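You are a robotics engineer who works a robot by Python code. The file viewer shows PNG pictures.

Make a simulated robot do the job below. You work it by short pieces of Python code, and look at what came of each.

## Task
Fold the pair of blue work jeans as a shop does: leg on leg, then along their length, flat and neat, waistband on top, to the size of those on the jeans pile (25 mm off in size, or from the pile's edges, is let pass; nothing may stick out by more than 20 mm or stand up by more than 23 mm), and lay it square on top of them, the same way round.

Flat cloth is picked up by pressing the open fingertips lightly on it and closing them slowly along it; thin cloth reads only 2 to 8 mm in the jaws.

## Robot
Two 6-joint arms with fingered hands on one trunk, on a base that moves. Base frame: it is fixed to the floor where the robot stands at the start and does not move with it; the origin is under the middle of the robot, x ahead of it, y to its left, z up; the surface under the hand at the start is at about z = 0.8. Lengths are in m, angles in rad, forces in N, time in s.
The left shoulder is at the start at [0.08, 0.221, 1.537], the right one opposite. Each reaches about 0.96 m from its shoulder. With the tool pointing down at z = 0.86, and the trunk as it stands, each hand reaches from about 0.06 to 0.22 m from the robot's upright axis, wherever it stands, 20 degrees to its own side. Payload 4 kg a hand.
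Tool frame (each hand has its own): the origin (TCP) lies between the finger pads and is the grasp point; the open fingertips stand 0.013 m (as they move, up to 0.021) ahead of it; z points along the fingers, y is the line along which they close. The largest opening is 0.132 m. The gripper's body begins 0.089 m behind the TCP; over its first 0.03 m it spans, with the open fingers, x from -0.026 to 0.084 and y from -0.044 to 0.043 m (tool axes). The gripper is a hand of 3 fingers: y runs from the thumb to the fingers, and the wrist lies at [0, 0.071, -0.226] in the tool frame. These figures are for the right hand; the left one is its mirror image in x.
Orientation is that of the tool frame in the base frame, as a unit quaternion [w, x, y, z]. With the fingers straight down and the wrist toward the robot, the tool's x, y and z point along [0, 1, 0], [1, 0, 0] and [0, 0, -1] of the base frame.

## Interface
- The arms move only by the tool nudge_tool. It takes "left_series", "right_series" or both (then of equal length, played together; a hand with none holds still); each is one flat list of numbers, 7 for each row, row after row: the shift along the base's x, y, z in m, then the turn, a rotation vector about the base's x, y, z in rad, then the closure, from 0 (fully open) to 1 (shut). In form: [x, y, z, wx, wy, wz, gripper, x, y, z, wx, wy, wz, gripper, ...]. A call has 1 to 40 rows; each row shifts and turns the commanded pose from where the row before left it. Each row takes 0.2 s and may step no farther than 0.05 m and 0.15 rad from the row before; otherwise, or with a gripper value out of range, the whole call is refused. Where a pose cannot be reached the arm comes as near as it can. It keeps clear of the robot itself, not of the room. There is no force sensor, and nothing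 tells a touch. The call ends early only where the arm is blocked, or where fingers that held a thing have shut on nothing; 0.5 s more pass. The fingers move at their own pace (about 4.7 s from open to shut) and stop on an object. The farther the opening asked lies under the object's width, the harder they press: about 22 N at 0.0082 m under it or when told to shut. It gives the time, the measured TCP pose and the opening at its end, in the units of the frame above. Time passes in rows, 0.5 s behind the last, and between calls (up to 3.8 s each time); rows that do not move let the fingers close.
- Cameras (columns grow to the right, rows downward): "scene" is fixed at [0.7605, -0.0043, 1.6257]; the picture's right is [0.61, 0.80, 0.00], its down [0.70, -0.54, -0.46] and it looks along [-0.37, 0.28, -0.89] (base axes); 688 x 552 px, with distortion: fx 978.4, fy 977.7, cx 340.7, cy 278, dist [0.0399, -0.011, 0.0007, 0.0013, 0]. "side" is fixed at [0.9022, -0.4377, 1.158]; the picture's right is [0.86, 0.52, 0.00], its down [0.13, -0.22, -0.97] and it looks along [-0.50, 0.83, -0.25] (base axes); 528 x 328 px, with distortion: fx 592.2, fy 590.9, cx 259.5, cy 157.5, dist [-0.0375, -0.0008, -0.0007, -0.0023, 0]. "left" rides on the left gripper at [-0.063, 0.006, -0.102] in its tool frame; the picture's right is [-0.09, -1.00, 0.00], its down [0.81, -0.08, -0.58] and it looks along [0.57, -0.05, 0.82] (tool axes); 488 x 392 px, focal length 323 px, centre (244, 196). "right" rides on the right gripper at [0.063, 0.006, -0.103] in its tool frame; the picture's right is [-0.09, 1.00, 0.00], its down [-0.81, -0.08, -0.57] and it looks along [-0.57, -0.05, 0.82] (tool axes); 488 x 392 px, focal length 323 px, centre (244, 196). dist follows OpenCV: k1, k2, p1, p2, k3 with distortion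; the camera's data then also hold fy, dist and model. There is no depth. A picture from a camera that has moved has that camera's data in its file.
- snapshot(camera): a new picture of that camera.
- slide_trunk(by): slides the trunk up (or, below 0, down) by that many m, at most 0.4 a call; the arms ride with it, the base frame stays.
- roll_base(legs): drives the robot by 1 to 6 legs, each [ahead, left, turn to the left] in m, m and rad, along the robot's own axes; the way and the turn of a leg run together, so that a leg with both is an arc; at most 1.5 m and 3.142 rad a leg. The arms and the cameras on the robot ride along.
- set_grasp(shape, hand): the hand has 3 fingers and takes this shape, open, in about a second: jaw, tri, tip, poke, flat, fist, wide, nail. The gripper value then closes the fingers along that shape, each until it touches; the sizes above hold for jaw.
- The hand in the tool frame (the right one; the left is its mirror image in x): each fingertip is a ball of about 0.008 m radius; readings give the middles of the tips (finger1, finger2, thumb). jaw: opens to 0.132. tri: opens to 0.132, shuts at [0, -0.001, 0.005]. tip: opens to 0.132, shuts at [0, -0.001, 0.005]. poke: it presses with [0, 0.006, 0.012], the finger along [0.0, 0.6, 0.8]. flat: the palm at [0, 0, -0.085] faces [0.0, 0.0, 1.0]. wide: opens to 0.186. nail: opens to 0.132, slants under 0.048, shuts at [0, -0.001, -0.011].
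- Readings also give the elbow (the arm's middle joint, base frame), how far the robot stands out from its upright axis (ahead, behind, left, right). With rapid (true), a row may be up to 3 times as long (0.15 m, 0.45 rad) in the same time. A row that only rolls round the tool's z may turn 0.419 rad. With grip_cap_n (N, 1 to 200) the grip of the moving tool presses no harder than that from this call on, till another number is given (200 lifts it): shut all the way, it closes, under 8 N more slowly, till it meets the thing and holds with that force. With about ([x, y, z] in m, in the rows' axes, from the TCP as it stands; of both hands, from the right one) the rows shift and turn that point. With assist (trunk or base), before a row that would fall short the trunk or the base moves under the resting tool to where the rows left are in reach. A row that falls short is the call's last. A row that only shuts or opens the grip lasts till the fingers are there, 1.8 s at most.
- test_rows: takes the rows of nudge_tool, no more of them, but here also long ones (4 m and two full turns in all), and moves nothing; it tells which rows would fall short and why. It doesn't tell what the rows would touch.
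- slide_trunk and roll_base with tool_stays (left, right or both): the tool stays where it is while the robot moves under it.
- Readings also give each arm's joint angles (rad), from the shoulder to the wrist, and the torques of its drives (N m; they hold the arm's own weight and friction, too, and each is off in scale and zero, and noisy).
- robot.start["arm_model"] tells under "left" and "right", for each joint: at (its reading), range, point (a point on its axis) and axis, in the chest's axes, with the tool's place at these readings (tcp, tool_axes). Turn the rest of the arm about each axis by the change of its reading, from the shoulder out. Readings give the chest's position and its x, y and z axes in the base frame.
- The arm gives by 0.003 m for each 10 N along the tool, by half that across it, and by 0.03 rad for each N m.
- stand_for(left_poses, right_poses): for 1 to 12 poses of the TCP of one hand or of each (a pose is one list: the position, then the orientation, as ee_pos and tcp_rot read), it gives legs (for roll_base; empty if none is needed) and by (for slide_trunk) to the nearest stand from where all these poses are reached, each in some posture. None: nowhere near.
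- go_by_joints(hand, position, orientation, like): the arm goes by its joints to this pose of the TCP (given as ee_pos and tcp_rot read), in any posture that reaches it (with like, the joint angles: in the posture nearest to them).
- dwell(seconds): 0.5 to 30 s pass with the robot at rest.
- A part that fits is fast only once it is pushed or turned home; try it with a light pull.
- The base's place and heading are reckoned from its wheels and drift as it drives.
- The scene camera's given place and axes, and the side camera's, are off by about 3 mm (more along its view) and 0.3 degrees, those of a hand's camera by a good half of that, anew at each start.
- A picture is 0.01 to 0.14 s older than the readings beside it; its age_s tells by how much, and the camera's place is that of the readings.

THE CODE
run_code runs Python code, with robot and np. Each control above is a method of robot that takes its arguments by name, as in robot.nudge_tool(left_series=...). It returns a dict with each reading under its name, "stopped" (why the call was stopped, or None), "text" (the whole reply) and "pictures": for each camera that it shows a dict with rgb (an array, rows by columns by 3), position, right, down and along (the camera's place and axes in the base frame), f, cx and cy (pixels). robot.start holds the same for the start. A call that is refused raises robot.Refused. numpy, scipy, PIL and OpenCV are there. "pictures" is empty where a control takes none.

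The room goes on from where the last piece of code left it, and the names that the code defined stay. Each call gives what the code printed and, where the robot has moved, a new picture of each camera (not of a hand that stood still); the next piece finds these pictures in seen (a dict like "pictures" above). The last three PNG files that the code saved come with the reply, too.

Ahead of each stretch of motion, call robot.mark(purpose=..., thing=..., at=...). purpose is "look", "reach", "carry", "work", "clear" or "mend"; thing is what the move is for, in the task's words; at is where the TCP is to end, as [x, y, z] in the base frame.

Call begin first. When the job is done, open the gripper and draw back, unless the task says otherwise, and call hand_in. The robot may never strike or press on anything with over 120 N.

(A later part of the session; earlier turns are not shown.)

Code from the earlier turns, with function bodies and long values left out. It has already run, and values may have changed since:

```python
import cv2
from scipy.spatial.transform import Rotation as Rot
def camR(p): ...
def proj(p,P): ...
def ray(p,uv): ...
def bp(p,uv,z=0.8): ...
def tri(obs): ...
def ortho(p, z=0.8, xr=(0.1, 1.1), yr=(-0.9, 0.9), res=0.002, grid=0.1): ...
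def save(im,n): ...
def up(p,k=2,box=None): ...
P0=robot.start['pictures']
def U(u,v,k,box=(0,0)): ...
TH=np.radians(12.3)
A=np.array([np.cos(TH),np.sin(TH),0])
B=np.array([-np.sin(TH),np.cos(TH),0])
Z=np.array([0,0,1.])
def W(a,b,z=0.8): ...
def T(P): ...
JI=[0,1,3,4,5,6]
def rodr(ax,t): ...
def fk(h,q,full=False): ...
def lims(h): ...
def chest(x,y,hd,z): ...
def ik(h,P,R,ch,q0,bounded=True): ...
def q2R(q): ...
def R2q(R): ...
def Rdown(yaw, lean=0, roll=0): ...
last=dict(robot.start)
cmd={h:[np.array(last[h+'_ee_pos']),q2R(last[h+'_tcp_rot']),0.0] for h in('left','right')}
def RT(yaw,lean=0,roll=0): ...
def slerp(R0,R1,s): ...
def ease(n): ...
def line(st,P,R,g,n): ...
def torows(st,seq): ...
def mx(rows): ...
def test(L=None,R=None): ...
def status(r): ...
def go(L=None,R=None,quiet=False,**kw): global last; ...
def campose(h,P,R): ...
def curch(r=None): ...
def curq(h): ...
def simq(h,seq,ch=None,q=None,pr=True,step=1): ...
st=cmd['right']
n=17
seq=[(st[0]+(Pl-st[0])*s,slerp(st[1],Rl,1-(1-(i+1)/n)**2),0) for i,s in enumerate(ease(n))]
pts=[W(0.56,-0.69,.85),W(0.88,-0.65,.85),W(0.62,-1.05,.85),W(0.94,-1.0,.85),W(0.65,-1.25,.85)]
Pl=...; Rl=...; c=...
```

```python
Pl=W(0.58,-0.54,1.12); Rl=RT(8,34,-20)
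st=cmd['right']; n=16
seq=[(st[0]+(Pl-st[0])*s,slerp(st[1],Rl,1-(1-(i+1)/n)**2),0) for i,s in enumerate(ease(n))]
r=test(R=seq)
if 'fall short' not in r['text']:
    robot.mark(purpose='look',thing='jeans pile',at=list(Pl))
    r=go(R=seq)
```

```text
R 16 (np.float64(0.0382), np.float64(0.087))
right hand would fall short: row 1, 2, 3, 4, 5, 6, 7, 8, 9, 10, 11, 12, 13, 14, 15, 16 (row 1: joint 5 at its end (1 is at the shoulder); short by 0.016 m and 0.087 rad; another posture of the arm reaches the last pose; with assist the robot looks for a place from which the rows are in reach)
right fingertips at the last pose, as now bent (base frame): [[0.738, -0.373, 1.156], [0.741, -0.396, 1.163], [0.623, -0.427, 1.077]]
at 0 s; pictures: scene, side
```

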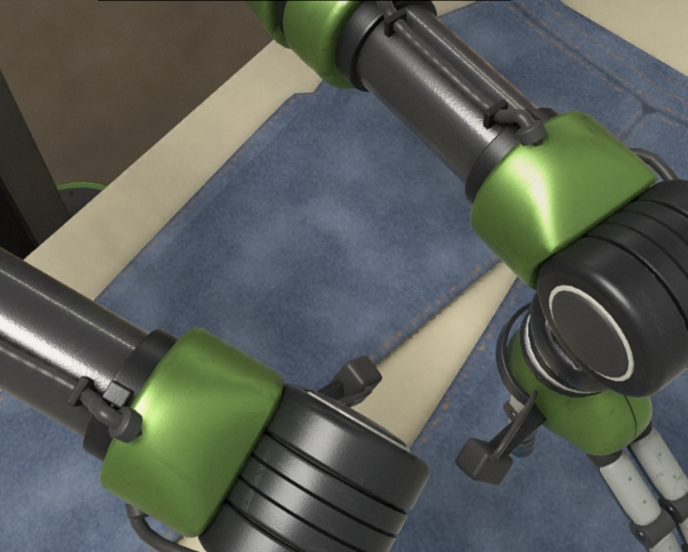

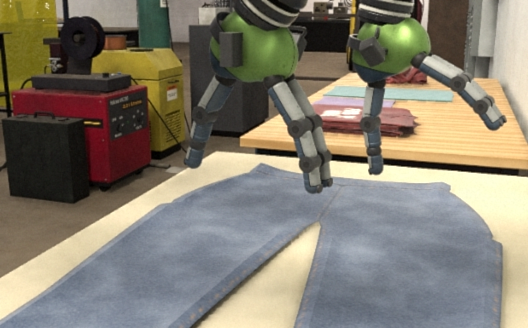

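```python
def jpath(h,P,R,g,n,qguess=None,ch=None,st=None,q0=None,pr=True):
    ch=ch or curch(); q0=curq(h) if q0 is None else q0; st=st or cmd[h]
    q1,e=ik(h,P,R,ch,q0 if qguess is None else np.array(qguess))
    if pr: print(h,'q1',q1.round(2),round(e,4))
    def F(q): p,r=fk(h,q); return ch[0]+ch[1]@p,ch[1]@r
    p0,r0=F(q0); p1,r1=F(q1); d0=st[0]-p0; d1=P-p1
    e0=Rot.from_matrix(st[1]@r0.T).as_rotvec(); e1=Rot.from_matrix(R@r1.T).as_rotvec()
    out=[]
    for s in ease(n):
        p,r=F(q0+(q1-q0)*s); out.append((p+d0*(1-s)+d1*s,Rot.from_rotvec(e0*(1-s)+e1*s).as_matrix()@r,g))
    return out
Pl=W(0.59,-0.55,1.11); Rl=RT(8,37,-22)
seq=jpath('right',Pl,Rl,0,16,[0.2,0.5,1.4,-0.3,-1.8,-0.4])
print(T(np.array([s[0] for s in seq])))
r=test(R=seq)
if 'fall short' not in r['text']:
    robot.mark(purpose='look',thing='jeans pile',at=list(Pl))
    r=go(R=seq)
```

```text
right q1 [ 0.26  0.48  1.49 -0.3  -1.86 -0.47] 0.0
[[ 0.6022 -0.0936  0.9994]
 [ 0.6139 -0.113   1.0004]
 [ 0.6265 -0.1369  1.0023]
 [ 0.6391 -0.1654  1.0054]
 [ 0.6505 -0.1981  1.0099]
 [ 0.6597 -0.2342  1.016 ]
 [ 0.6657 -0.2729  1.0237]
 [ 0.6678 -0.313   1.0327]
 [ 0.6659 -0.3532  1.0429]
 [ 0.6601 -0.3922  1.0538]
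 [ 0.651  -0.4287  1.065 ]
 [ 0.6393 -0.4617  1.076 ]
 [ 0.6263 -0.4907  1.0863]
 [ 0.6131 -0.5151  1.0956]
 [ 0.6007 -0.5348  1.1036]
 [ 0.59   -0.55    1.11  ]]
R 16 (np.float64(0.0415), np.float64(0.068))
every row is in reach
right fingertips at the last pose, as now bent (base frame): [[0.749, -0.382, 1.149], [0.751, -0.405, 1.156], [0.638, -0.435, 1.064]]
t 4.5 stopped None base [-0.002, -0.0017, 0.003] chest [0.0051, -0.0006, 1.5371]
left abz [0.7583 0.0601 1.0062] err [-0.0003 -0.001   0.    ] rot [0.001 0.001 0.   ] w 0.1318 q [0.0, 0.642, 0.0, 0.984, 0.0, -1.824, 0.0] 
   tq [-0.46, 19.05, -0.13, 5.98, -0.12, -0.16, -0.13] tips [[-0.0122, 0.0743, 0.0051], [0.0119, 0.0739, 0.0049], [0.0003, -0.0752, 0.0033]]
right abz [ 0.5876 -0.5511  1.1116] err [-0.0024 -0.0011  0.0016] rot [-0.002 -0.     0.001] w 0.1318 q [0.26, 0.466, 0.0, 1.522, -0.302, -1.871, -0.482] 
   tq [0.57, 24.08, 0.69, 7.25, -0.3, 0.24, -0.14] tips [[0.012, 0.0739, 0.0052], [-0.0129, 0.074, 0.0052], [0.0006, -0.0754, 0.0041]]
at 4 s; pictures: scene, right, side
```

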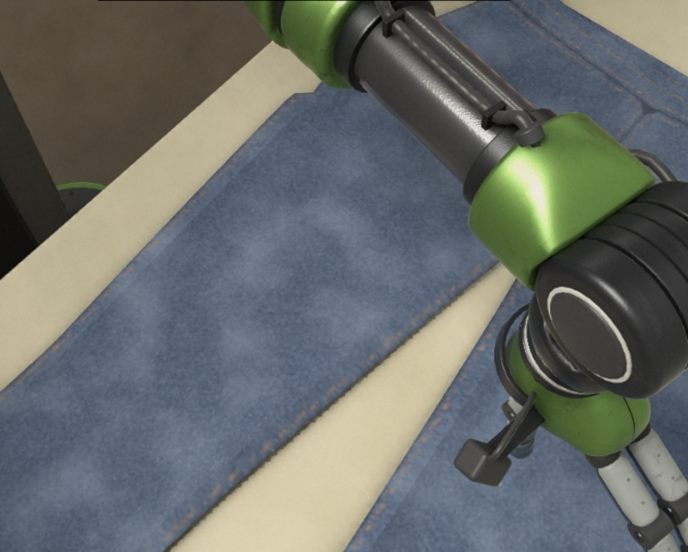

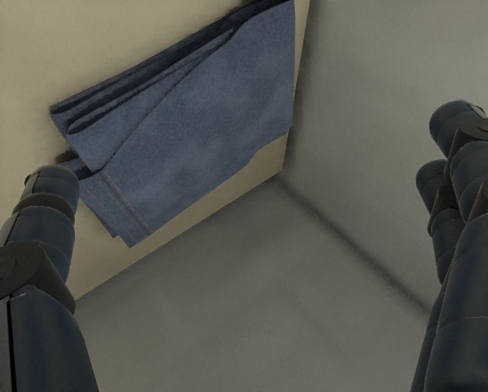

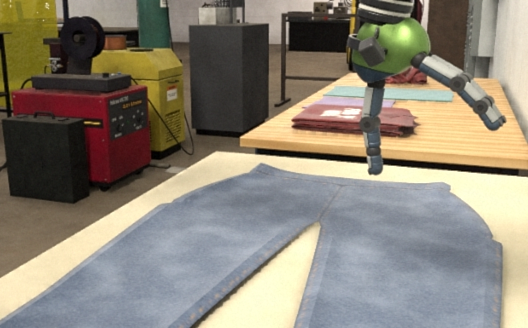

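```python
P1=dict(seen)
def orthoT(p,z=0.8,ar=(0.15,1.05),br=(-1.25,0.8),res=0.0015,grid=0.1):
    bs=np.arange(br[1],br[0],-res); as_=np.arange(ar[1],ar[0],-res)
    Bb,Aa=np.meshgrid(bs,as_)
    Pw=Aa.ravel()[:,None]*A+Bb.ravel()[:,None]*B+z*Z
    uv=proj(p,Pw).astype(np.float32)
    im=cv2.remap(np.ascontiguousarray(p['rgb']),uv[:,0].reshape(Aa.shape),uv[:,1].reshape(Aa.shape),cv2.INTER_CUBIC)
    if grid:
        ov=im.copy()
        ga=np.arange(np.ceil(ar[0]/grid-1e-6)*grid,ar[1],grid); gb=np.arange(np.ceil(br[0]/grid-1e-6)*grid,br[1],grid)
        for x in ga: r=int(round((ar[1]-x)/res)); cv2.line(ov,(0,r),(im.shape[1],r),(255,255,0),1)
        for y in gb: c=int(round((br[1]-y)/res)); cv2.line(ov,(c,0),(c,im.shape[0]),(255,255,0),1)
        im=cv2.addWeighted(ov,0.3,im,0.7,0)
        for x in ga: r=int(round((ar[1]-x)/res)); cv2.putText(im,'%.2f'%x,(0,r-2),cv2.FONT_HERSHEY_SIMPLEX,0.4,(255,60,60),1)
        for y in gb: c=int(round((br[1]-y)/res)); cv2.putText(im,'%.2f'%y,(c+1,12),cv2.FONT_HERSHEY_SIMPLEX,0.4,(255,60,60),1)
    return im
def bright(im,g=0.7): return (255*(im/255.)**g).astype(np.uint8)
save(bright(up(P1['right'],5,(20,0,330,270))),'a.png')
save(bright(orthoT(P1['right'],0.85,(0.4,1.05),(-1.2,-0.55),0.0007,0.05)),'b.png')
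print(T(P1['right']['position']))
print('table',T(bp(P1['right'],[(281,172),(76,301),(310,0)],0.798)))
```

```text
[ 0.5358 -0.4609  1.171 ]
table [[ 0.9802 -1.0871  0.798 ]
 [ 0.4336 -1.093   0.798 ]
 [ 0.9799 -0.675   0.798 ]]
at 4 s; pictures: a.png, b.png
```

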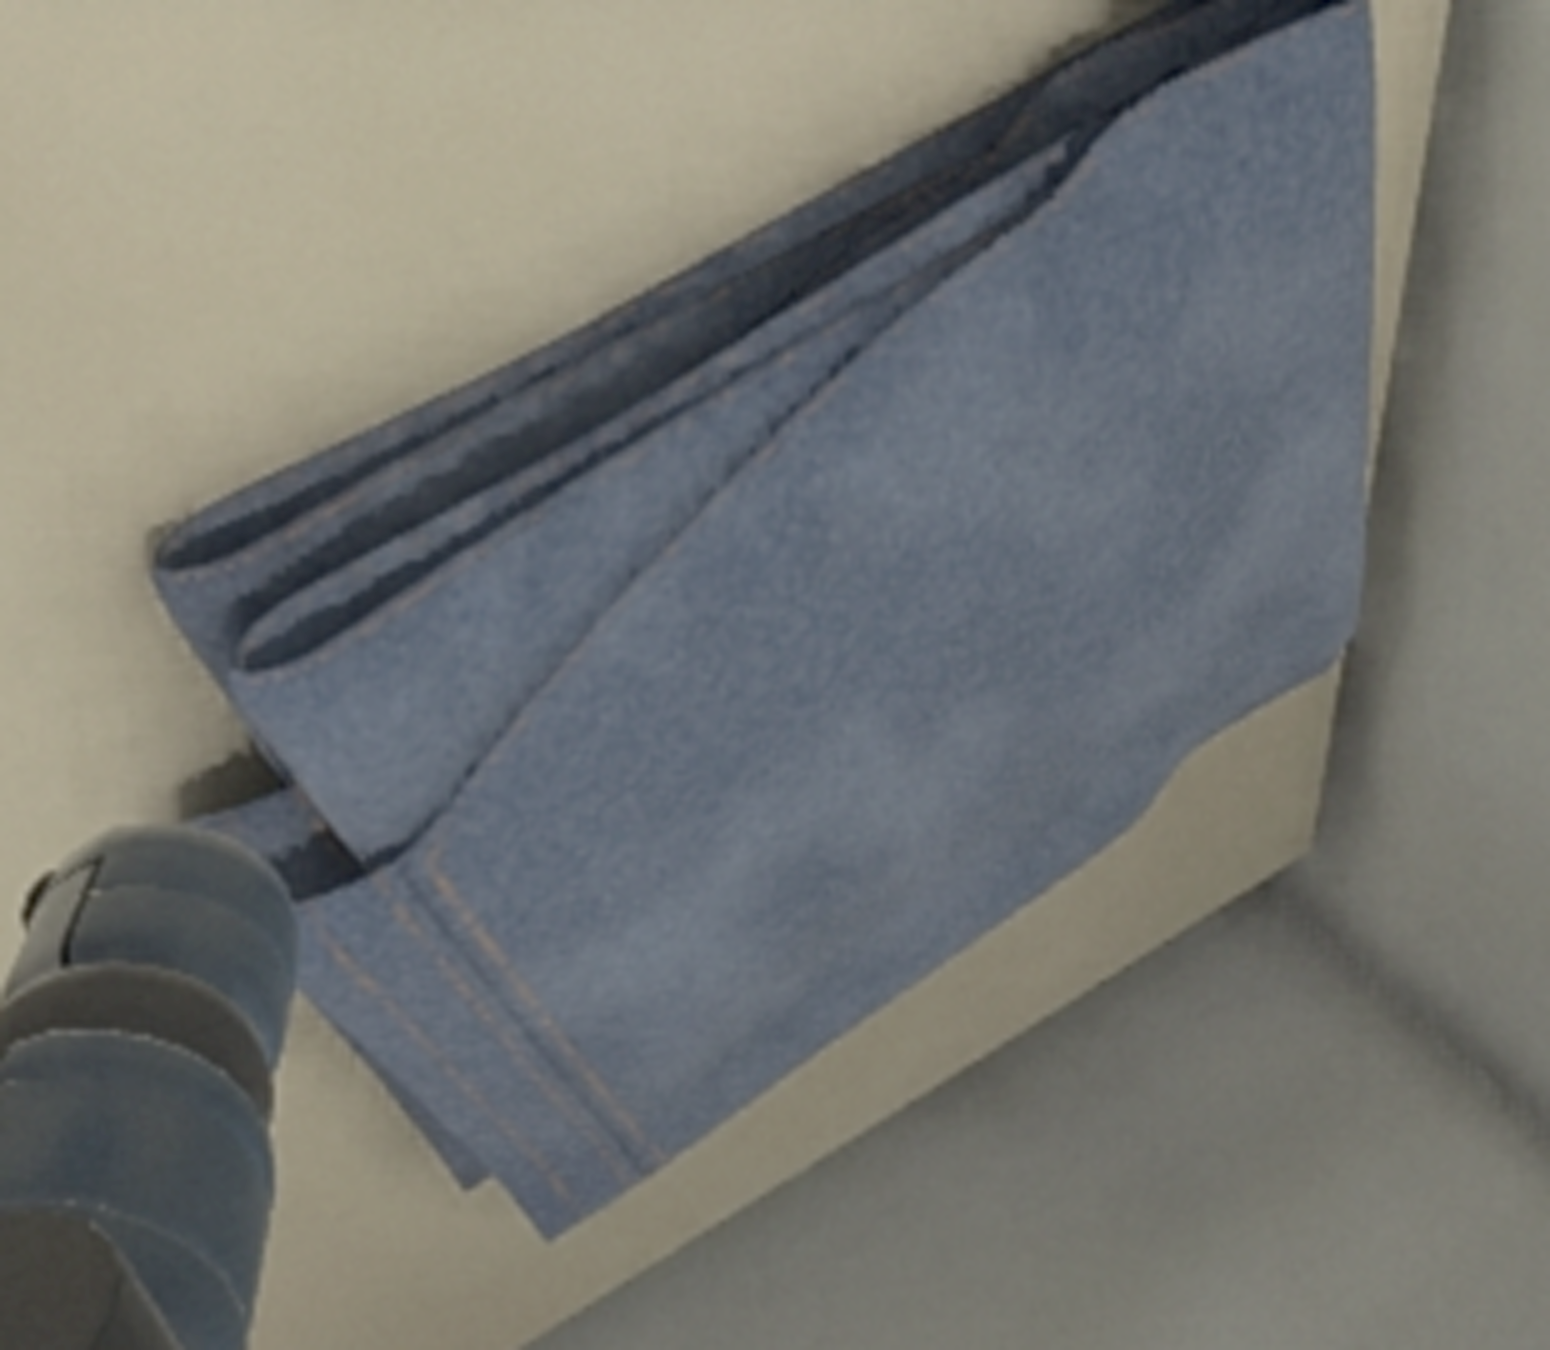

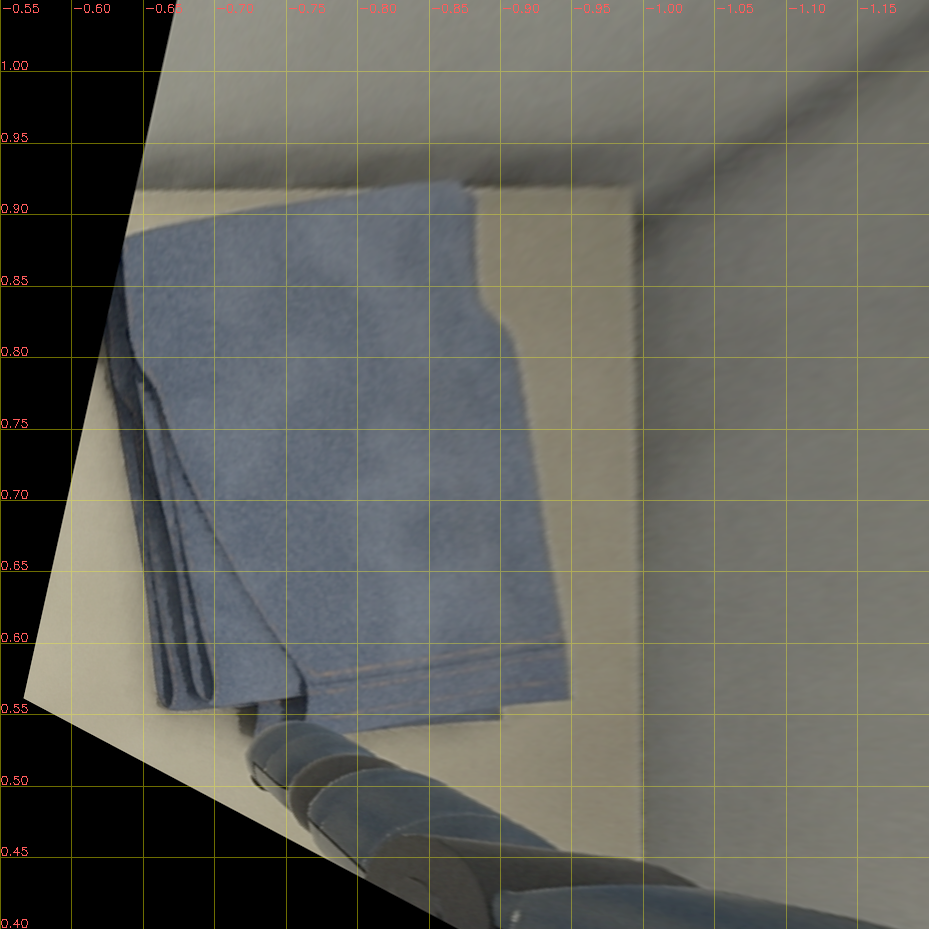

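```python
sc=P1['scene']
for e in ([(0,70),(68,215)],[(0,175),(37,245)]):
    for z in (0.3,0.6,0.8,1.0):
        print(z,bp(sc,e,z).round(3).tolist())
print(bp(sc,[(58,187),(80,183),(105,187)],0.25))
# max radial reach with a vertical tool
for cz in (1.40,1.35,1.3,1.25,1.2,1.15):
  o=[]
  for yaw in (-165,-140,-90):
    best=0;bq=None
    for d in np.arange(0.66,0.92,0.01):
        q,e=ik('right',np.array([d+0.074,-0.222,0.812]),Rdown(np.radians(yaw)),chest(0,0,0,cz),np.array([0,0.9,0.5,0,-1.0,np.radians(-yaw)*0.9]))
        if e>0.002: q,e=ik('right',np.array([d+0.074,-0.222,0.812]),Rdown(np.radians(yaw)),chest(0,0,0,cz),np.array([0,0.9,0.5,0,-1.0,np.radians(yaw)*0.9]))
        if e<0.002: best=d;bq=q
    o.append((yaw,round(best,2),None if bq is None else bq.round(2).tolist()))
  print(cz,o)
save(bright(up(sc,5,(0,40,200,300)),0.5),'a.png')
```

```text
0.3 [[-0.466, 0.196, 0.3], [-0.143, 0.142, 0.3]]
0.6 [[-0.189, 0.151, 0.6], [0.062, 0.109, 0.6]]
0.8 [[-0.004, 0.121, 0.8], [0.198, 0.087, 0.8]]
1.0 [[0.182, 0.09, 1.0], [0.334, 0.065, 1.0]]
0.3 [[-0.275, 0.093, 0.3], [-0.124, 0.077, 0.3]]
0.6 [[-0.04, 0.071, 0.6], [0.076, 0.058, 0.6]]
0.8 [[0.116, 0.056, 0.8], [0.209, 0.046, 0.8]]
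1.0 [[0.272, 0.042, 1.0], [0.343, 0.034, 1.0]]
[[-0.2345  0.162   0.25  ]
 [-0.2194  0.195   0.25  ]
 [-0.1874  0.224   0.25  ]]
1.4 [(-165, np.float64(0.69), [0.03, 0.88, 0.34, 0.35, -0.57, 2.62]), (-140, np.float64(0.67), [0.07, 0.82, 0.45, 0.64, -0.85, 2.04]), (-90, 0, None)]
1.35 [(-165, np.float64(0.72), [0.03, 1.02, 0.21, 0.34, -0.58, 2.63]), (-140, np.float64(0.7), [0.07, 0.94, 0.37, 0.62, -0.88, 2.07]), (-90, 0, None)]
1.3 [(-165, np.float64(0.74), [0.03, 1.09, 0.21, 0.31, -0.65, 2.67]), (-140, np.float64(0.72), [0.07, 0.99, 0.43, 0.57, -0.96, 2.15]), (-90, np.float64(0.67), [0.11, 1.09, 0.21, 0.7, -1.43, 1.32])]
1.25 [(-165, np.float64(0.76), [0.03, 1.17, 0.21, 0.28, -0.72, 2.7]), (-140, np.float64(0.74), [0.07, 1.1, 0.36, 0.56, -0.99, 2.18]), (-90, np.float64(0.68), [0.1, 1.05, 0.46, 0.69, -1.59, 1.45])]
1.2 [(-165, np.float64(0.77), [0.03, 1.19, 0.31, 0.25, -0.84, 2.75]), (-140, np.float64(0.75), [0.07, 1.12, 0.45, 0.52, -1.1, 2.25]), (-90, np.float64(0.7), [0.1, 1.24, 0.21, 0.69, -1.54, 1.42])]
1.15 [(-165, np.float64(0.78), [0.03, 1.27, 0.29, 0.23, -0.9, 2.77]), (-140, np.float64(0.76), [0.06, 1.19, 0.45, 0.51, -1.15, 2.29]), (-90, np.float64(0.71), [0.1, 1.31, 0.21, 0.69, -1.6, 1.46])]
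at 4 s; pictures: a.png
```

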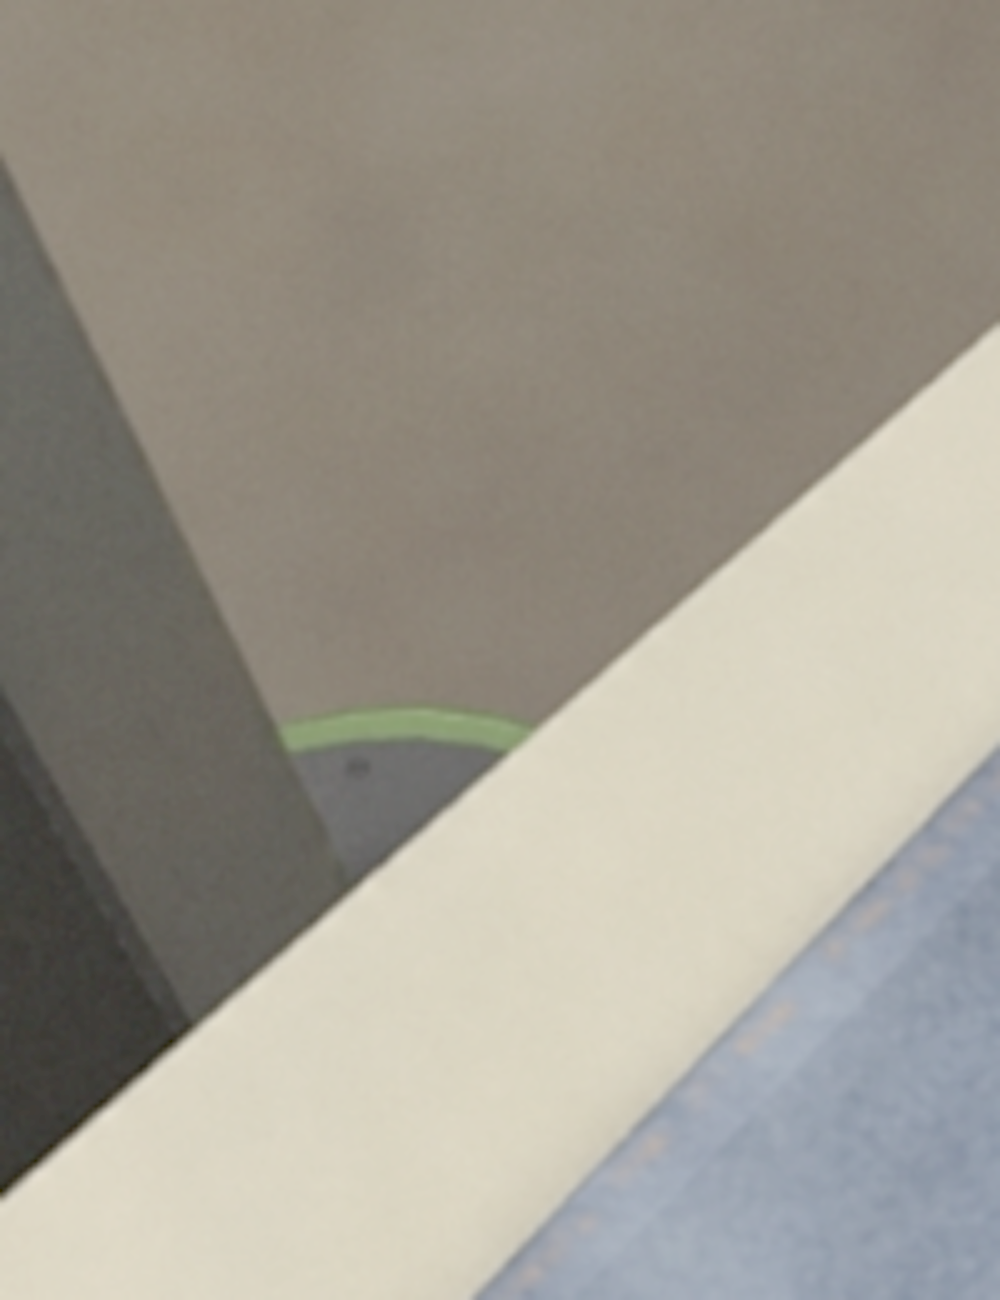

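```python
def chT(a,b,hd,z): 
    R=rodr(Z,TH+np.radians(hd)); return W(a,b,z)+R@np.array([0.0075,0,0]),R
def ikb(h,P,R,ch):
    best=None
    for q7 in (2.6,1.3,0,-1.3,-2.6):
      for q5 in (0.4,-0.4):
        q,e=ik(h,P+[0,0,0.003],R,ch,np.array([0,0.8,0.9,q5,-1.0,q7]))
        if best is None or e<best[1]-1e-4: best=(q,e)
        if e<1e-3: return best
    return best
for ba,bb,cz in [(0.05,0.01,1.25),(0.06,0.0,1.25),(0.06,0.0,1.28)]:
  ch=chT(ba,bb,0,cz); print(ba,bb,cz)
  for h,pp in (('left',[(0.755,0.57,0.812,0),(0.58,0.57,1.0,15),(0.39,0.57,0.83,0),(0.39,0.57,0.83,35)]),('right',[(0.825,-0.455,0.812,0),(0.58,-0.455,1.05,15),(0.335,-0.455,0.83,0),(0.335,-0.455,0.83,35)])):
    for a,b,z,l in pp:
        q,e=ikb(h,W(a,b,z),RT(180,-l),ch); el=ch[0]+ch[1]@fk(h,q,True)[2][2]; wr=ch[0]+ch[1]@fk(h,q,True)[2][4]
        print('  ',h,(a,b,z,l),q.round(2),round(e,4),'elbow',T(el).round(2),'wrist',T(wr).round(2))
# view of the pile after the base move
D=rodr(Z,TH-0.003); t=W(0.06,0,0)
c=campose('right',D@cmd['right'][0]+t,D@cmd['right'][1])
print(T(c['position']),proj(c,bp(P1['right'],[(130,247),(50,113),(291,125),(292,2)],0.855)))
```

```text
0.05 0.01 1.25
   left (0.755, 0.57, 0.812, 0) [ 0.55  0.84  0.87  0.38 -1.12  2.53] 0.0 elbow [0.39 0.39 1.03] wrist [0.68 0.57 1.04]
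   left (0.58, 0.57, 1.0, 15) [ 0.81  0.56  1.93  0.64 -1.69  2.68] 0.0 elbow [0.29 0.4  0.95] wrist [0.45 0.57 1.2 ]
   left (0.39, 0.57, 0.83, 0) [ 1.07  0.14  2.07  0.61 -1.78  2.34] 0.0 elbow [0.18 0.31 0.88] wrist [0.32 0.57 1.06]
   left (0.39, 0.57, 0.83, 35) [ 1.37 -0.05  2.03  1.25 -1.5   2.02] 0.0 elbow [0.14 0.25 0.87] wrist [0.2  0.57 0.98]
   right (0.825, -0.455, 0.812, 0) [ 0.37  0.93  0.69  0.28 -0.98  2.69] 0.0 elbow [ 0.43 -0.33  1.06] wrist [ 0.75 -0.46  1.04]
   right (0.58, -0.455, 1.05, 15) [ 0.65  0.56  2.17  0.54 -1.84  2.89] 0.0 elbow [ 0.32 -0.35  0.95] wrist [ 0.45 -0.46  1.25]
   right (0.335, -0.455, 0.83, 0) [ 1.07 -0.14  2.39  0.62 -1.82  2.36] 0.0 elbow [ 0.13 -0.2   0.87] wrist [ 0.26 -0.46  1.06]
   right (0.335, -0.455, 0.83, 35) [ 1.51 -0.33  2.29  1.3  -1.62  1.96] 0.0 elbow [ 0.13 -0.12  0.88] wrist [ 0.15 -0.46  0.98]
0.06 0.0 1.25
   left (0.755, 0.57, 0.812, 0) [ 0.57  0.82  0.9   0.39 -1.14  2.51] 0.0 elbow [0.4  0.38 1.02] wrist [0.68 0.57 1.04]
   left (0.58, 0.57, 1.0, 15) [ 0.84  0.56  1.93  0.66 -1.7   2.67] 0.0 elbow [0.3  0.39 0.95] wrist [0.45 0.57 1.2 ]
   left (0.39, 0.57, 0.83, 0) [ 1.1   0.15  2.05  0.63 -1.8   2.31] 0.0 elbow [0.19 0.3  0.89] wrist [0.32 0.57 1.06]
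   left (0.39, 0.57, 0.83, 35) [ 1.4  -0.03  2.01  1.26 -1.53  2.01] 0.0 elbow [0.15 0.25 0.87] wrist [0.2  0.57 0.98]
   right (0.825, -0.455, 0.812, 0) [ 0.36  0.87  0.82  0.27 -1.04  2.72] 0.0 elbow [ 0.43 -0.33  1.04] wrist [ 0.75 -0.46  1.04]
   right (0.58, -0.455, 1.05, 15) [ 0.64  0.54  2.22  0.54 -1.87  2.9 ] 0.0 elbow [ 0.32 -0.36  0.95] wrist [ 0.45 -0.46  1.25]
   right (0.335, -0.455, 0.83, 0) [ 1.09 -0.17  2.42  0.63 -1.82  2.34] 0.0 elbow [ 0.13 -0.2   0.87] wrist [ 0.26 -0.46  1.06]
   right (0.335, -0.455, 0.83, 35) [ 1.55 -0.37  2.31  1.32 -1.65  1.94] 0.0 elbow [ 0.14 -0.12  0.89] wrist [ 0.15 -0.46  0.98]
0.06 0.0 1.28
   left (0.755, 0.57, 0.812, 0) [ 0.57  0.82  0.81  0.41 -1.06  2.47] 0.0 elbow [0.4  0.38 1.05] wrist [0.68 0.57 1.04]
   left (0.58, 0.57, 1.0, 15) [ 0.84  0.5   1.92  0.66 -1.64  2.62] 0.0 elbow [0.28 0.38 0.97] wrist [0.45 0.57 1.2 ]
   left (0.39, 0.57, 0.83, 0) [ 1.1   0.11  2.    0.62 -1.73  2.26] 0.0 elbow [0.18 0.29 0.91] wrist [0.32 0.57 1.06]
   left (0.39, 0.57, 0.83, 35) [ 1.4  -0.05  1.94  1.27 -1.5   1.93] 0.0 elbow [0.15 0.24 0.9 ] wrist [0.2  0.57 0.98]
   right (0.825, -0.455, 0.812, 0) [ 0.36  0.87  0.72  0.28 -0.95  2.69] 0.0 elbow [ 0.43 -0.33  1.07] wrist [ 0.75 -0.46  1.04]
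   right (0.58, -0.455, 1.05, 15) [ 0.64  0.47  2.21  0.53 -1.8   2.86] 0.0 elbow [ 0.31 -0.34  0.96] wrist [ 0.45 -0.46  1.25]
   right (0.335, -0.455, 0.83, 0) [ 1.09 -0.22  2.36  0.61 -1.74  2.28] 0.0 elbow [ 0.12 -0.18  0.91] wrist [ 0.26 -0.46  1.06]
   right (0.335, -0.455, 0.83, 35) [ 1.55 -0.39  2.24  1.31 -1.63  1.85] 0.0 elbow [ 0.14 -0.12  0.92] wrist [ 0.15 -0.46  0.98]
[ 0.6836 -0.3366  1.1697] [[ -18.7362  371.9531]
 [-140.2501  280.1862]
 [ 184.4337  242.6252]
 [ 168.9447  159.7281]]
at 4 s; pictures: none, as the robot has not moved
```

```python
chF=chT(0.06,0.0,0,1.30); ch0=curch()
def rel(P,R): # pose at the final stand -> same pose relative to the chest now
    D=ch0[1]@chF[1].T; return ch0[0]+D@(P-chF[0]),D@R
GL=W(0.735,0.555,0.93); GR=W(0.80,-0.45,0.93)
PL,RL=rel(GL,RT(180)); PR,RR=rel(GR,RT(180))
sL=jpath('left',PL,RL,0.55,26,[0.57,0.8,0.9,0.4,-1.1,2.5]); sR=jpath('right',PR,RR,0.55,26,[0.36,0.8,0.9,0.3,-1.1,2.7])
pile_top=bp(P1['right'],[(130,247),(68,133),(291,125),(292,2)],0.86)
for i in range(0,26,2):
    c=campose('right',sR[i][0],sR[i][1])
    print(i,T(sL[i][0]).round(2),T(sR[i][0]).round(2),T(c['position']).round(2),proj(c,pile_top).round().ravel())
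print(mx(torows(cmd['left'],sL)),mx(torows(cmd['right'],sR)))
```

```text
left q1 [ 0.57  0.77  1.18  0.36 -1.36  2.61] 0.0
right q1 [ 0.37  0.8   1.13  0.24 -1.28  2.78] 0.0
0 [0.77 0.07 1.01] [ 0.59 -0.56  1.11] [ 0.55 -0.46  1.17] [133. 243.  59. 132. 289. 110. 282. -19.]
2 [0.78 0.1  1.02] [ 0.6  -0.57  1.12] [ 0.56 -0.48  1.18] [142. 228.  40. 128. 281.  69. 249. -77.]
4 [0.79 0.13 1.03] [ 0.61 -0.6   1.14] [ 0.58 -0.49  1.19] [ 153.  211.   21.  132.  263.   16.  189. -150.]
6 [0.81 0.17 1.05] [ 0.61 -0.62  1.15] [ 0.6  -0.51  1.2 ] [ 166.  191.    7.  145.  229.  -45.   87. -230.]
8 [0.81 0.21 1.06] [ 0.61 -0.64  1.16] [ 0.62 -0.54  1.22] [ 181.  169.   11.  167.  175. -109.  -60. -284.]
10 [0.81 0.25 1.08] [ 0.6  -0.66  1.16] [ 0.63 -0.56  1.23] [ 199.  142.   37.  188.  100. -164. -212. -263.]
12 [0.81 0.29 1.09] [ 0.59 -0.66  1.16] [ 0.63 -0.59  1.25] [ 218.  107.   80.  196.   16. -196. -287. -157.]
14 [0.8  0.33 1.11] [ 0.58 -0.66  1.16] [ 0.63 -0.62  1.26] [ 237.   60.  129.  188.  -57. -199. -258.  -31.]
16 [0.79 0.35 1.12] [ 0.58 -0.66  1.16] [ 0.63 -0.64  1.27] [ 251.   -2.  176.  162. -104. -183. -179.   56.]
18 [0.78 0.37 1.13] [ 0.59 -0.64  1.15] [ 0.62 -0.65  1.27] [ 257.  -86.  214.  122. -128. -164. -100.   97.]
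20 [0.78 0.38 1.14] [ 0.6  -0.63  1.15] [ 0.61 -0.66  1.27] [ 252. -198.  244.   70. -140. -154.  -38.  106.]
22 [0.77 0.39 1.15] [ 0.61 -0.61  1.16] [ 0.61 -0.66  1.27] [ 231. -348.  263.    9. -151. -155.    4.   97.]
24 [0.77 0.4  1.16] [ 0.62 -0.6   1.16] [ 0.61 -0.66  1.27] [ 191. -541.  275.  -55. -164. -163.   30.   81.]
(np.float64(0.0232), np.float64(0.159)) (np.float64(0.0128), np.float64(0.17))
at 4 s; pictures: none, as the robot has not moved
```

```python
ch1=chT(0.06,0.0,0,1.5371); ch1=(ch1[0],rodr(Z,TH-0.003)@ch0[1])
D=ch1[1]@ch0[1].T
stL=[ch1[0]+D@(cmd['left'][0]-ch0[0]),D@cmd['left'][1],0]; stR=[ch1[0]+D@(cmd['right'][0]-ch0[0]),D@cmd['right'][1],0]
dz=np.array([0,0,0.237])
sL=jpath('left',GL+dz,RT(180),0.55,26,[0.57,0.8,0.9,0.4,-1.1,2.5],ch=ch1,st=stL); sR=jpath('right',GR+dz,RT(180),0.55,26,[0.36,0.8,0.9,0.3,-1.1,2.7],ch=ch1,st=stR)
for i in range(0,26,2):
    c=campose('right',sR[i][0],sR[i][1])
    print(i,T(sL[i][0]).round(2),T(sR[i][0]).round(2),T(c['position']).round(2),proj(c,pile_top).round().ravel())
```

```text
left q1 [ 0.57  0.78  1.19  0.36 -1.36  2.61] 0.0
right q1 [ 0.37  0.81  1.13  0.24 -1.28  2.78] 0.0
0 [0.8  0.23 1.01] [ 0.76 -0.42  1.11] [ 0.69 -0.34  1.17] [  -5.  372. -110.  302.  186.  235.  163.  154.]
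2 [0.81 0.26 1.02] [ 0.77 -0.43  1.12] [ 0.71 -0.35  1.18] [ 35. 365. -83. 316. 195. 213. 154. 135.]
4 [0.81 0.29 1.03] [ 0.78 -0.45  1.14] [ 0.74 -0.36  1.19] [ 84. 352. -41. 329. 204. 187. 141. 115.]
6 [0.82 0.33 1.05] [ 0.79 -0.47  1.15] [ 0.76 -0.37  1.2 ] [137. 333.  14. 336. 212. 156. 125. 100.]
8 [0.81 0.38 1.06] [ 0.79 -0.5   1.16] [ 0.78 -0.39  1.22] [193. 305.  80. 332. 219. 122. 110.  90.]
10 [0.8  0.42 1.08] [ 0.79 -0.51  1.16] [ 0.8  -0.42  1.24] [248. 266. 149. 313. 225.  82. 103.  86.]
12 [0.79 0.46 1.09] [ 0.78 -0.52  1.17] [ 0.81 -0.44  1.25] [301. 215. 215. 281. 228.  35. 108.  82.]
14 [0.77 0.49 1.11] [ 0.78 -0.53  1.16] [ 0.81 -0.47  1.26] [352. 149. 275. 234. 228. -24. 122.  71.]
16 [0.76 0.51 1.12] [ 0.77 -0.52  1.16] [ 0.81 -0.49  1.27] [ 402.   60.  330.  174.  221. -100.  139.   48.]
18 [0.75 0.53 1.13] [ 0.77 -0.5   1.16] [ 0.81 -0.5   1.27] [ 456.  -65.  380.   98.  201. -202.  153.   12.]
20 [0.74 0.54 1.14] [ 0.78 -0.49  1.16] [ 0.8  -0.51  1.27] [ 521. -258.  428.    1.  161. -340.  160.  -38.]
22 [0.74 0.55 1.15] [ 0.79 -0.47  1.16] [ 0.8  -0.51  1.27] [ 618. -601.  478. -124.   91. -528.  158.  -99.]
24 [0.74 0.55 1.16] [ 0.8  -0.46  1.16] [ 0.8  -0.51  1.27] [  808. -1346.   533.  -286.   -18.  -781.   147.  -165.]
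at 4 s; pictures: none, as the robot has not moved
```

```python
def sync(r):
    global last; last=r
    for h in('left','right'): cmd[h]=[np.array(r[h+'_ee_pos']),q2R(r[h+'_tcp_rot']),cmd[h][2]]
robot.mark(purpose='reach',thing='far leg of the jeans',at=list(stR[0]))
r=robot.roll_base(legs=[[0.062,0.006,float(TH-0.003)]]); sync(r); status(r); print(r['stands out'])
```

```text
t 6.5 stopped None base [0.0614, 0.0146, 0.208] chest [0.0642, 0.0134, 1.5371]
left abz [0.7893 0.2179 1.0072] err [0. 0. 0.] rot [0. 0. 0.] w 0.1318 q [0.0, 0.639, 0.0, 0.99, 0.0, -1.826, 0.0] 
   tq [-0.63, 19.42, 0.04, 6.27, -0.1, -0.1, -0.16] tips [[-0.0122, 0.0743, 0.0051], [0.0119, 0.0739, 0.0049], [0.0003, -0.0752, 0.0033]]
right abz [ 0.7502 -0.4149  1.1127] err [0. 0. 0.] rot [0. 0. 0.] w 0.1318 q [0.26, 0.464, 0.0, 1.527, -0.302, -1.874, -0.482] 
   tq [-0.04, 25.96, -0.15, 7.03, -0.31, 0.26, 0.05] tips [[0.012, 0.0739, 0.0052], [-0.0129, 0.074, 0.0052], [0.0006, -0.0754, 0.0041]]
[0.81, 0.29, 0.29, 0.45]
at 6 s; pictures: scene, right, left, side
```

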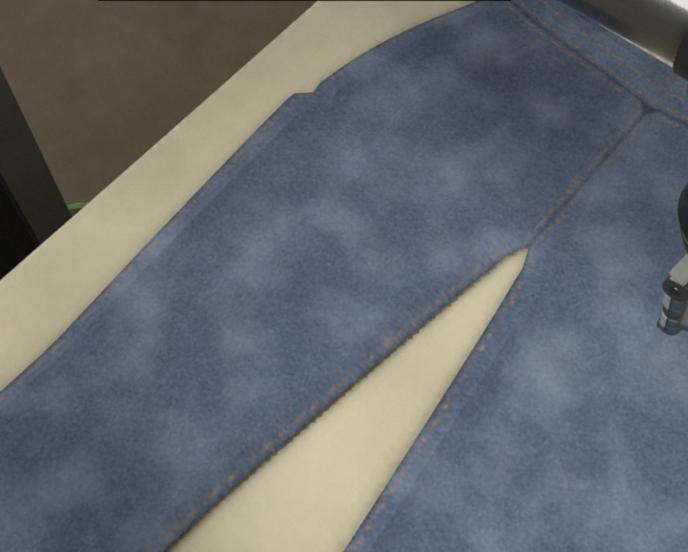

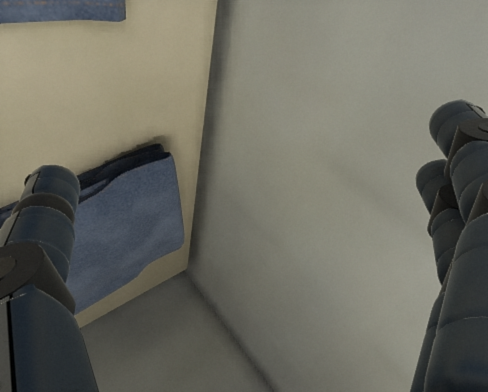

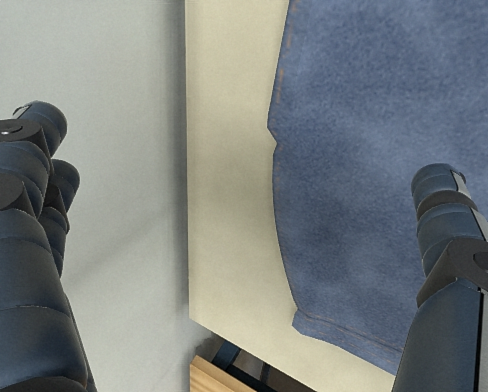

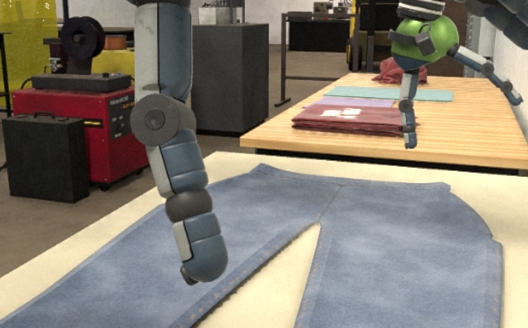

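```python
P2=dict(seen)
N=28
GL=W(0.72,0.54,0.94); GR=W(0.77,-0.42,0.94)
sL=jpath('left',GL+dz,RT(180),0.55,N,[0.57,0.8,0.9,0.4,-1.1,2.5]); sR=jpath('right',GR+dz,RT(180),0.55,N,[0.36,0.8,0.9,0.3,-1.1,2.7])
ss=ease(N)
sR=[(p+np.sin(np.pi*s)*(0.04*B-0.04*A),r,g) for (p,r,g),s in zip(sR,ss)]
K=12
sL=[(p,r,0.3 if i<K else 0.55) for i,(p,r,g) in enumerate(sL)]; sR=[(p,r,0.0 if i<K else 0.55) for i,(p,r,g) in enumerate(sR)]
c=campose('right',sR[K-1][0],sR[K-1][1]); print(T(c['position']),proj(c,pile_top).round())
cam=P0['side']['position']
print(min(np.linalg.norm(p+r@np.array(t)-cam) for p,r,g in sR for t in ([0,0.075,0],[0,-0.075,0],[0.07,0,-0.1],[0,0,-0.1])))
print(mx(torows(cmd['left'],sL)),mx(torows(cmd['right'],sR)))
r=test(sL,sR)
```

```text
left q1 [ 0.57  0.73  1.3   0.35 -1.43  2.64] 0.0
right q1 [ 0.34  0.71  1.34  0.22 -1.39  2.84] 0.0
[ 0.7436 -0.373   1.2453] [[262. 228.]
 [175. 263.]
 [236.  48.]
 [128.  45.]]
0.1433924561047267
(np.float64(0.0216), np.float64(0.148)) (np.float64(0.009), np.float64(0.158))
L 28 (np.float64(0.0216), np.float64(0.148))
R 28 (np.float64(0.009), np.float64(0.158))
every row is in reach
left fingertips at the last pose, as now bent (base frame): [[0.513, 0.677, 1.172], [0.518, 0.654, 1.172], [0.661, 0.697, 1.173]]
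right fingertips at the last pose, as now bent (base frame): [[0.773, -0.274, 1.171], [0.768, -0.251, 1.171], [0.916, -0.23, 1.172]]
at 6 s; pictures: scene, side
```

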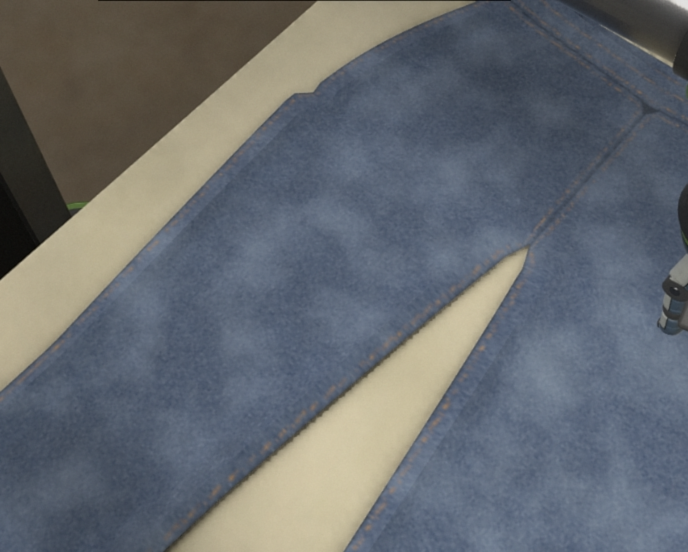

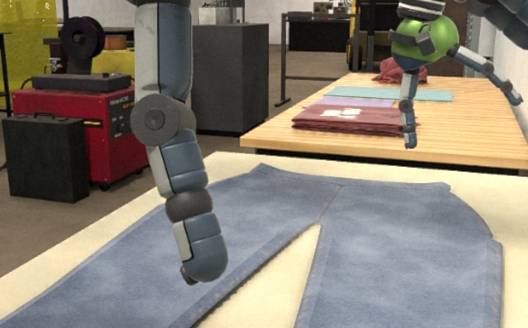

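```python
N=30;K=13
sL=jpath('left',GL+dz,RT(180),0.55,N,[0.57,0.8,0.9,0.4,-1.1,2.5]); sR=jpath('right',GR+dz,RT(180),0.55,N,[0.36,0.8,0.9,0.3,-1.1,2.7])
sR=[(p+np.sin(np.pi*s)*(0.04*B-0.04*A),r,g) for (p,r,g),s in zip(sR,ease(N))]
sL=[(p,r,0.3 if i<K else 0.55) for i,(p,r,g) in enumerate(sL)]; sR=[(p,r,0.0 if i<K else 0.55) for i,(p,r,g) in enumerate(sR)]
print(mx(torows(cmd['left'],sL)),mx(torows(cmd['right'],sR)))
robot.mark(purpose='reach',thing='far waist corner and far hem of the jeans',at=list(GR+dz))
r=go(sL[:K],sR[:K])
```

```text
left q1 [ 0.57  0.73  1.3   0.35 -1.43  2.64] 0.0
right q1 [ 0.34  0.71  1.34  0.22 -1.39  2.84] 0.0
(np.float64(0.0201), np.float64(0.138)) (np.float64(0.0084), np.float64(0.147))
t 9.6 stopped None base [0.0613, 0.0145, 0.208] chest [0.065, 0.0145, 1.5371]
left abz [0.7941 0.4221 1.0871] err [ 0.0003  0.0003 -0.0008] rot [-0.003  0.    -0.002] w 0.0929 q [0.236, 0.668, 0.0, 1.138, 0.15, -1.669, 1.094] 
   tq [-0.3, 19.7, 0.1, 6.66, -0.13, 0.0, -0.18] tips [[-0.0118, 0.0537, 0.006], [0.012, 0.0536, 0.006], [0.0, -0.0555, 0.0037]]
right abz [ 0.7309 -0.4669  1.1729] err [ 0.0008  0.0006 -0.0003] rot [-0.001  0.001 -0.001] w 0.1318 q [0.243, 0.442, 0.0, 1.66, -0.105, -1.759, 0.93] 
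   tq [0.41, 25.57, -0.34, 6.86, -0.47, 0.63, -0.05] tips [[0.012, 0.0739, 0.0052], [-0.0129, 0.074, 0.0052], [0.0006, -0.0754, 0.0041]]
at 10 s; pictures: scene, right, left, side
```

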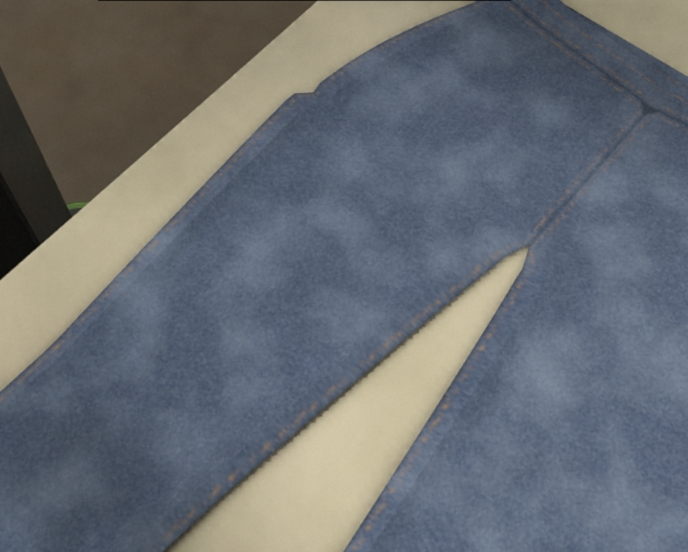

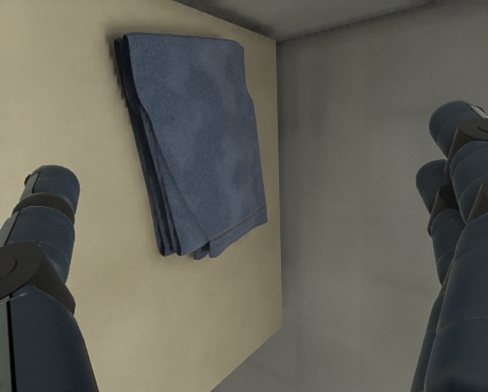

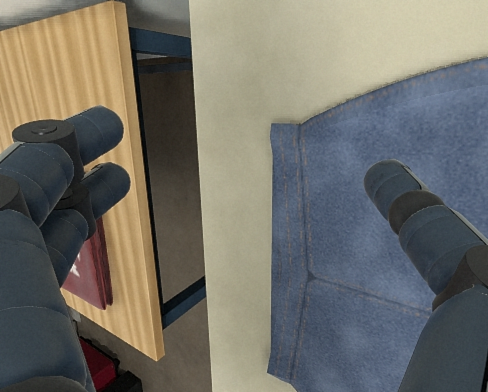

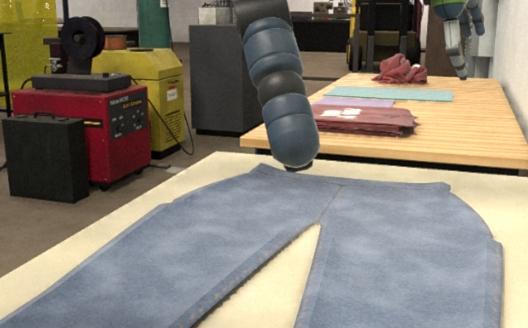

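```python
P3=dict(seen)
save(bright(up(P3['right'],5,(90,10,310,280))),'a.png')
save(bright(up(P2['right'],5,(0,120,220,340))),'b.png')
save(np.vstack([orthoT(P3['left'],0.799,(0.25,1.0),(0.1,0.75),0.001,0.05),]),'c.png')
```

```text
at 10 s; pictures: a.png, b.png, c.png
```

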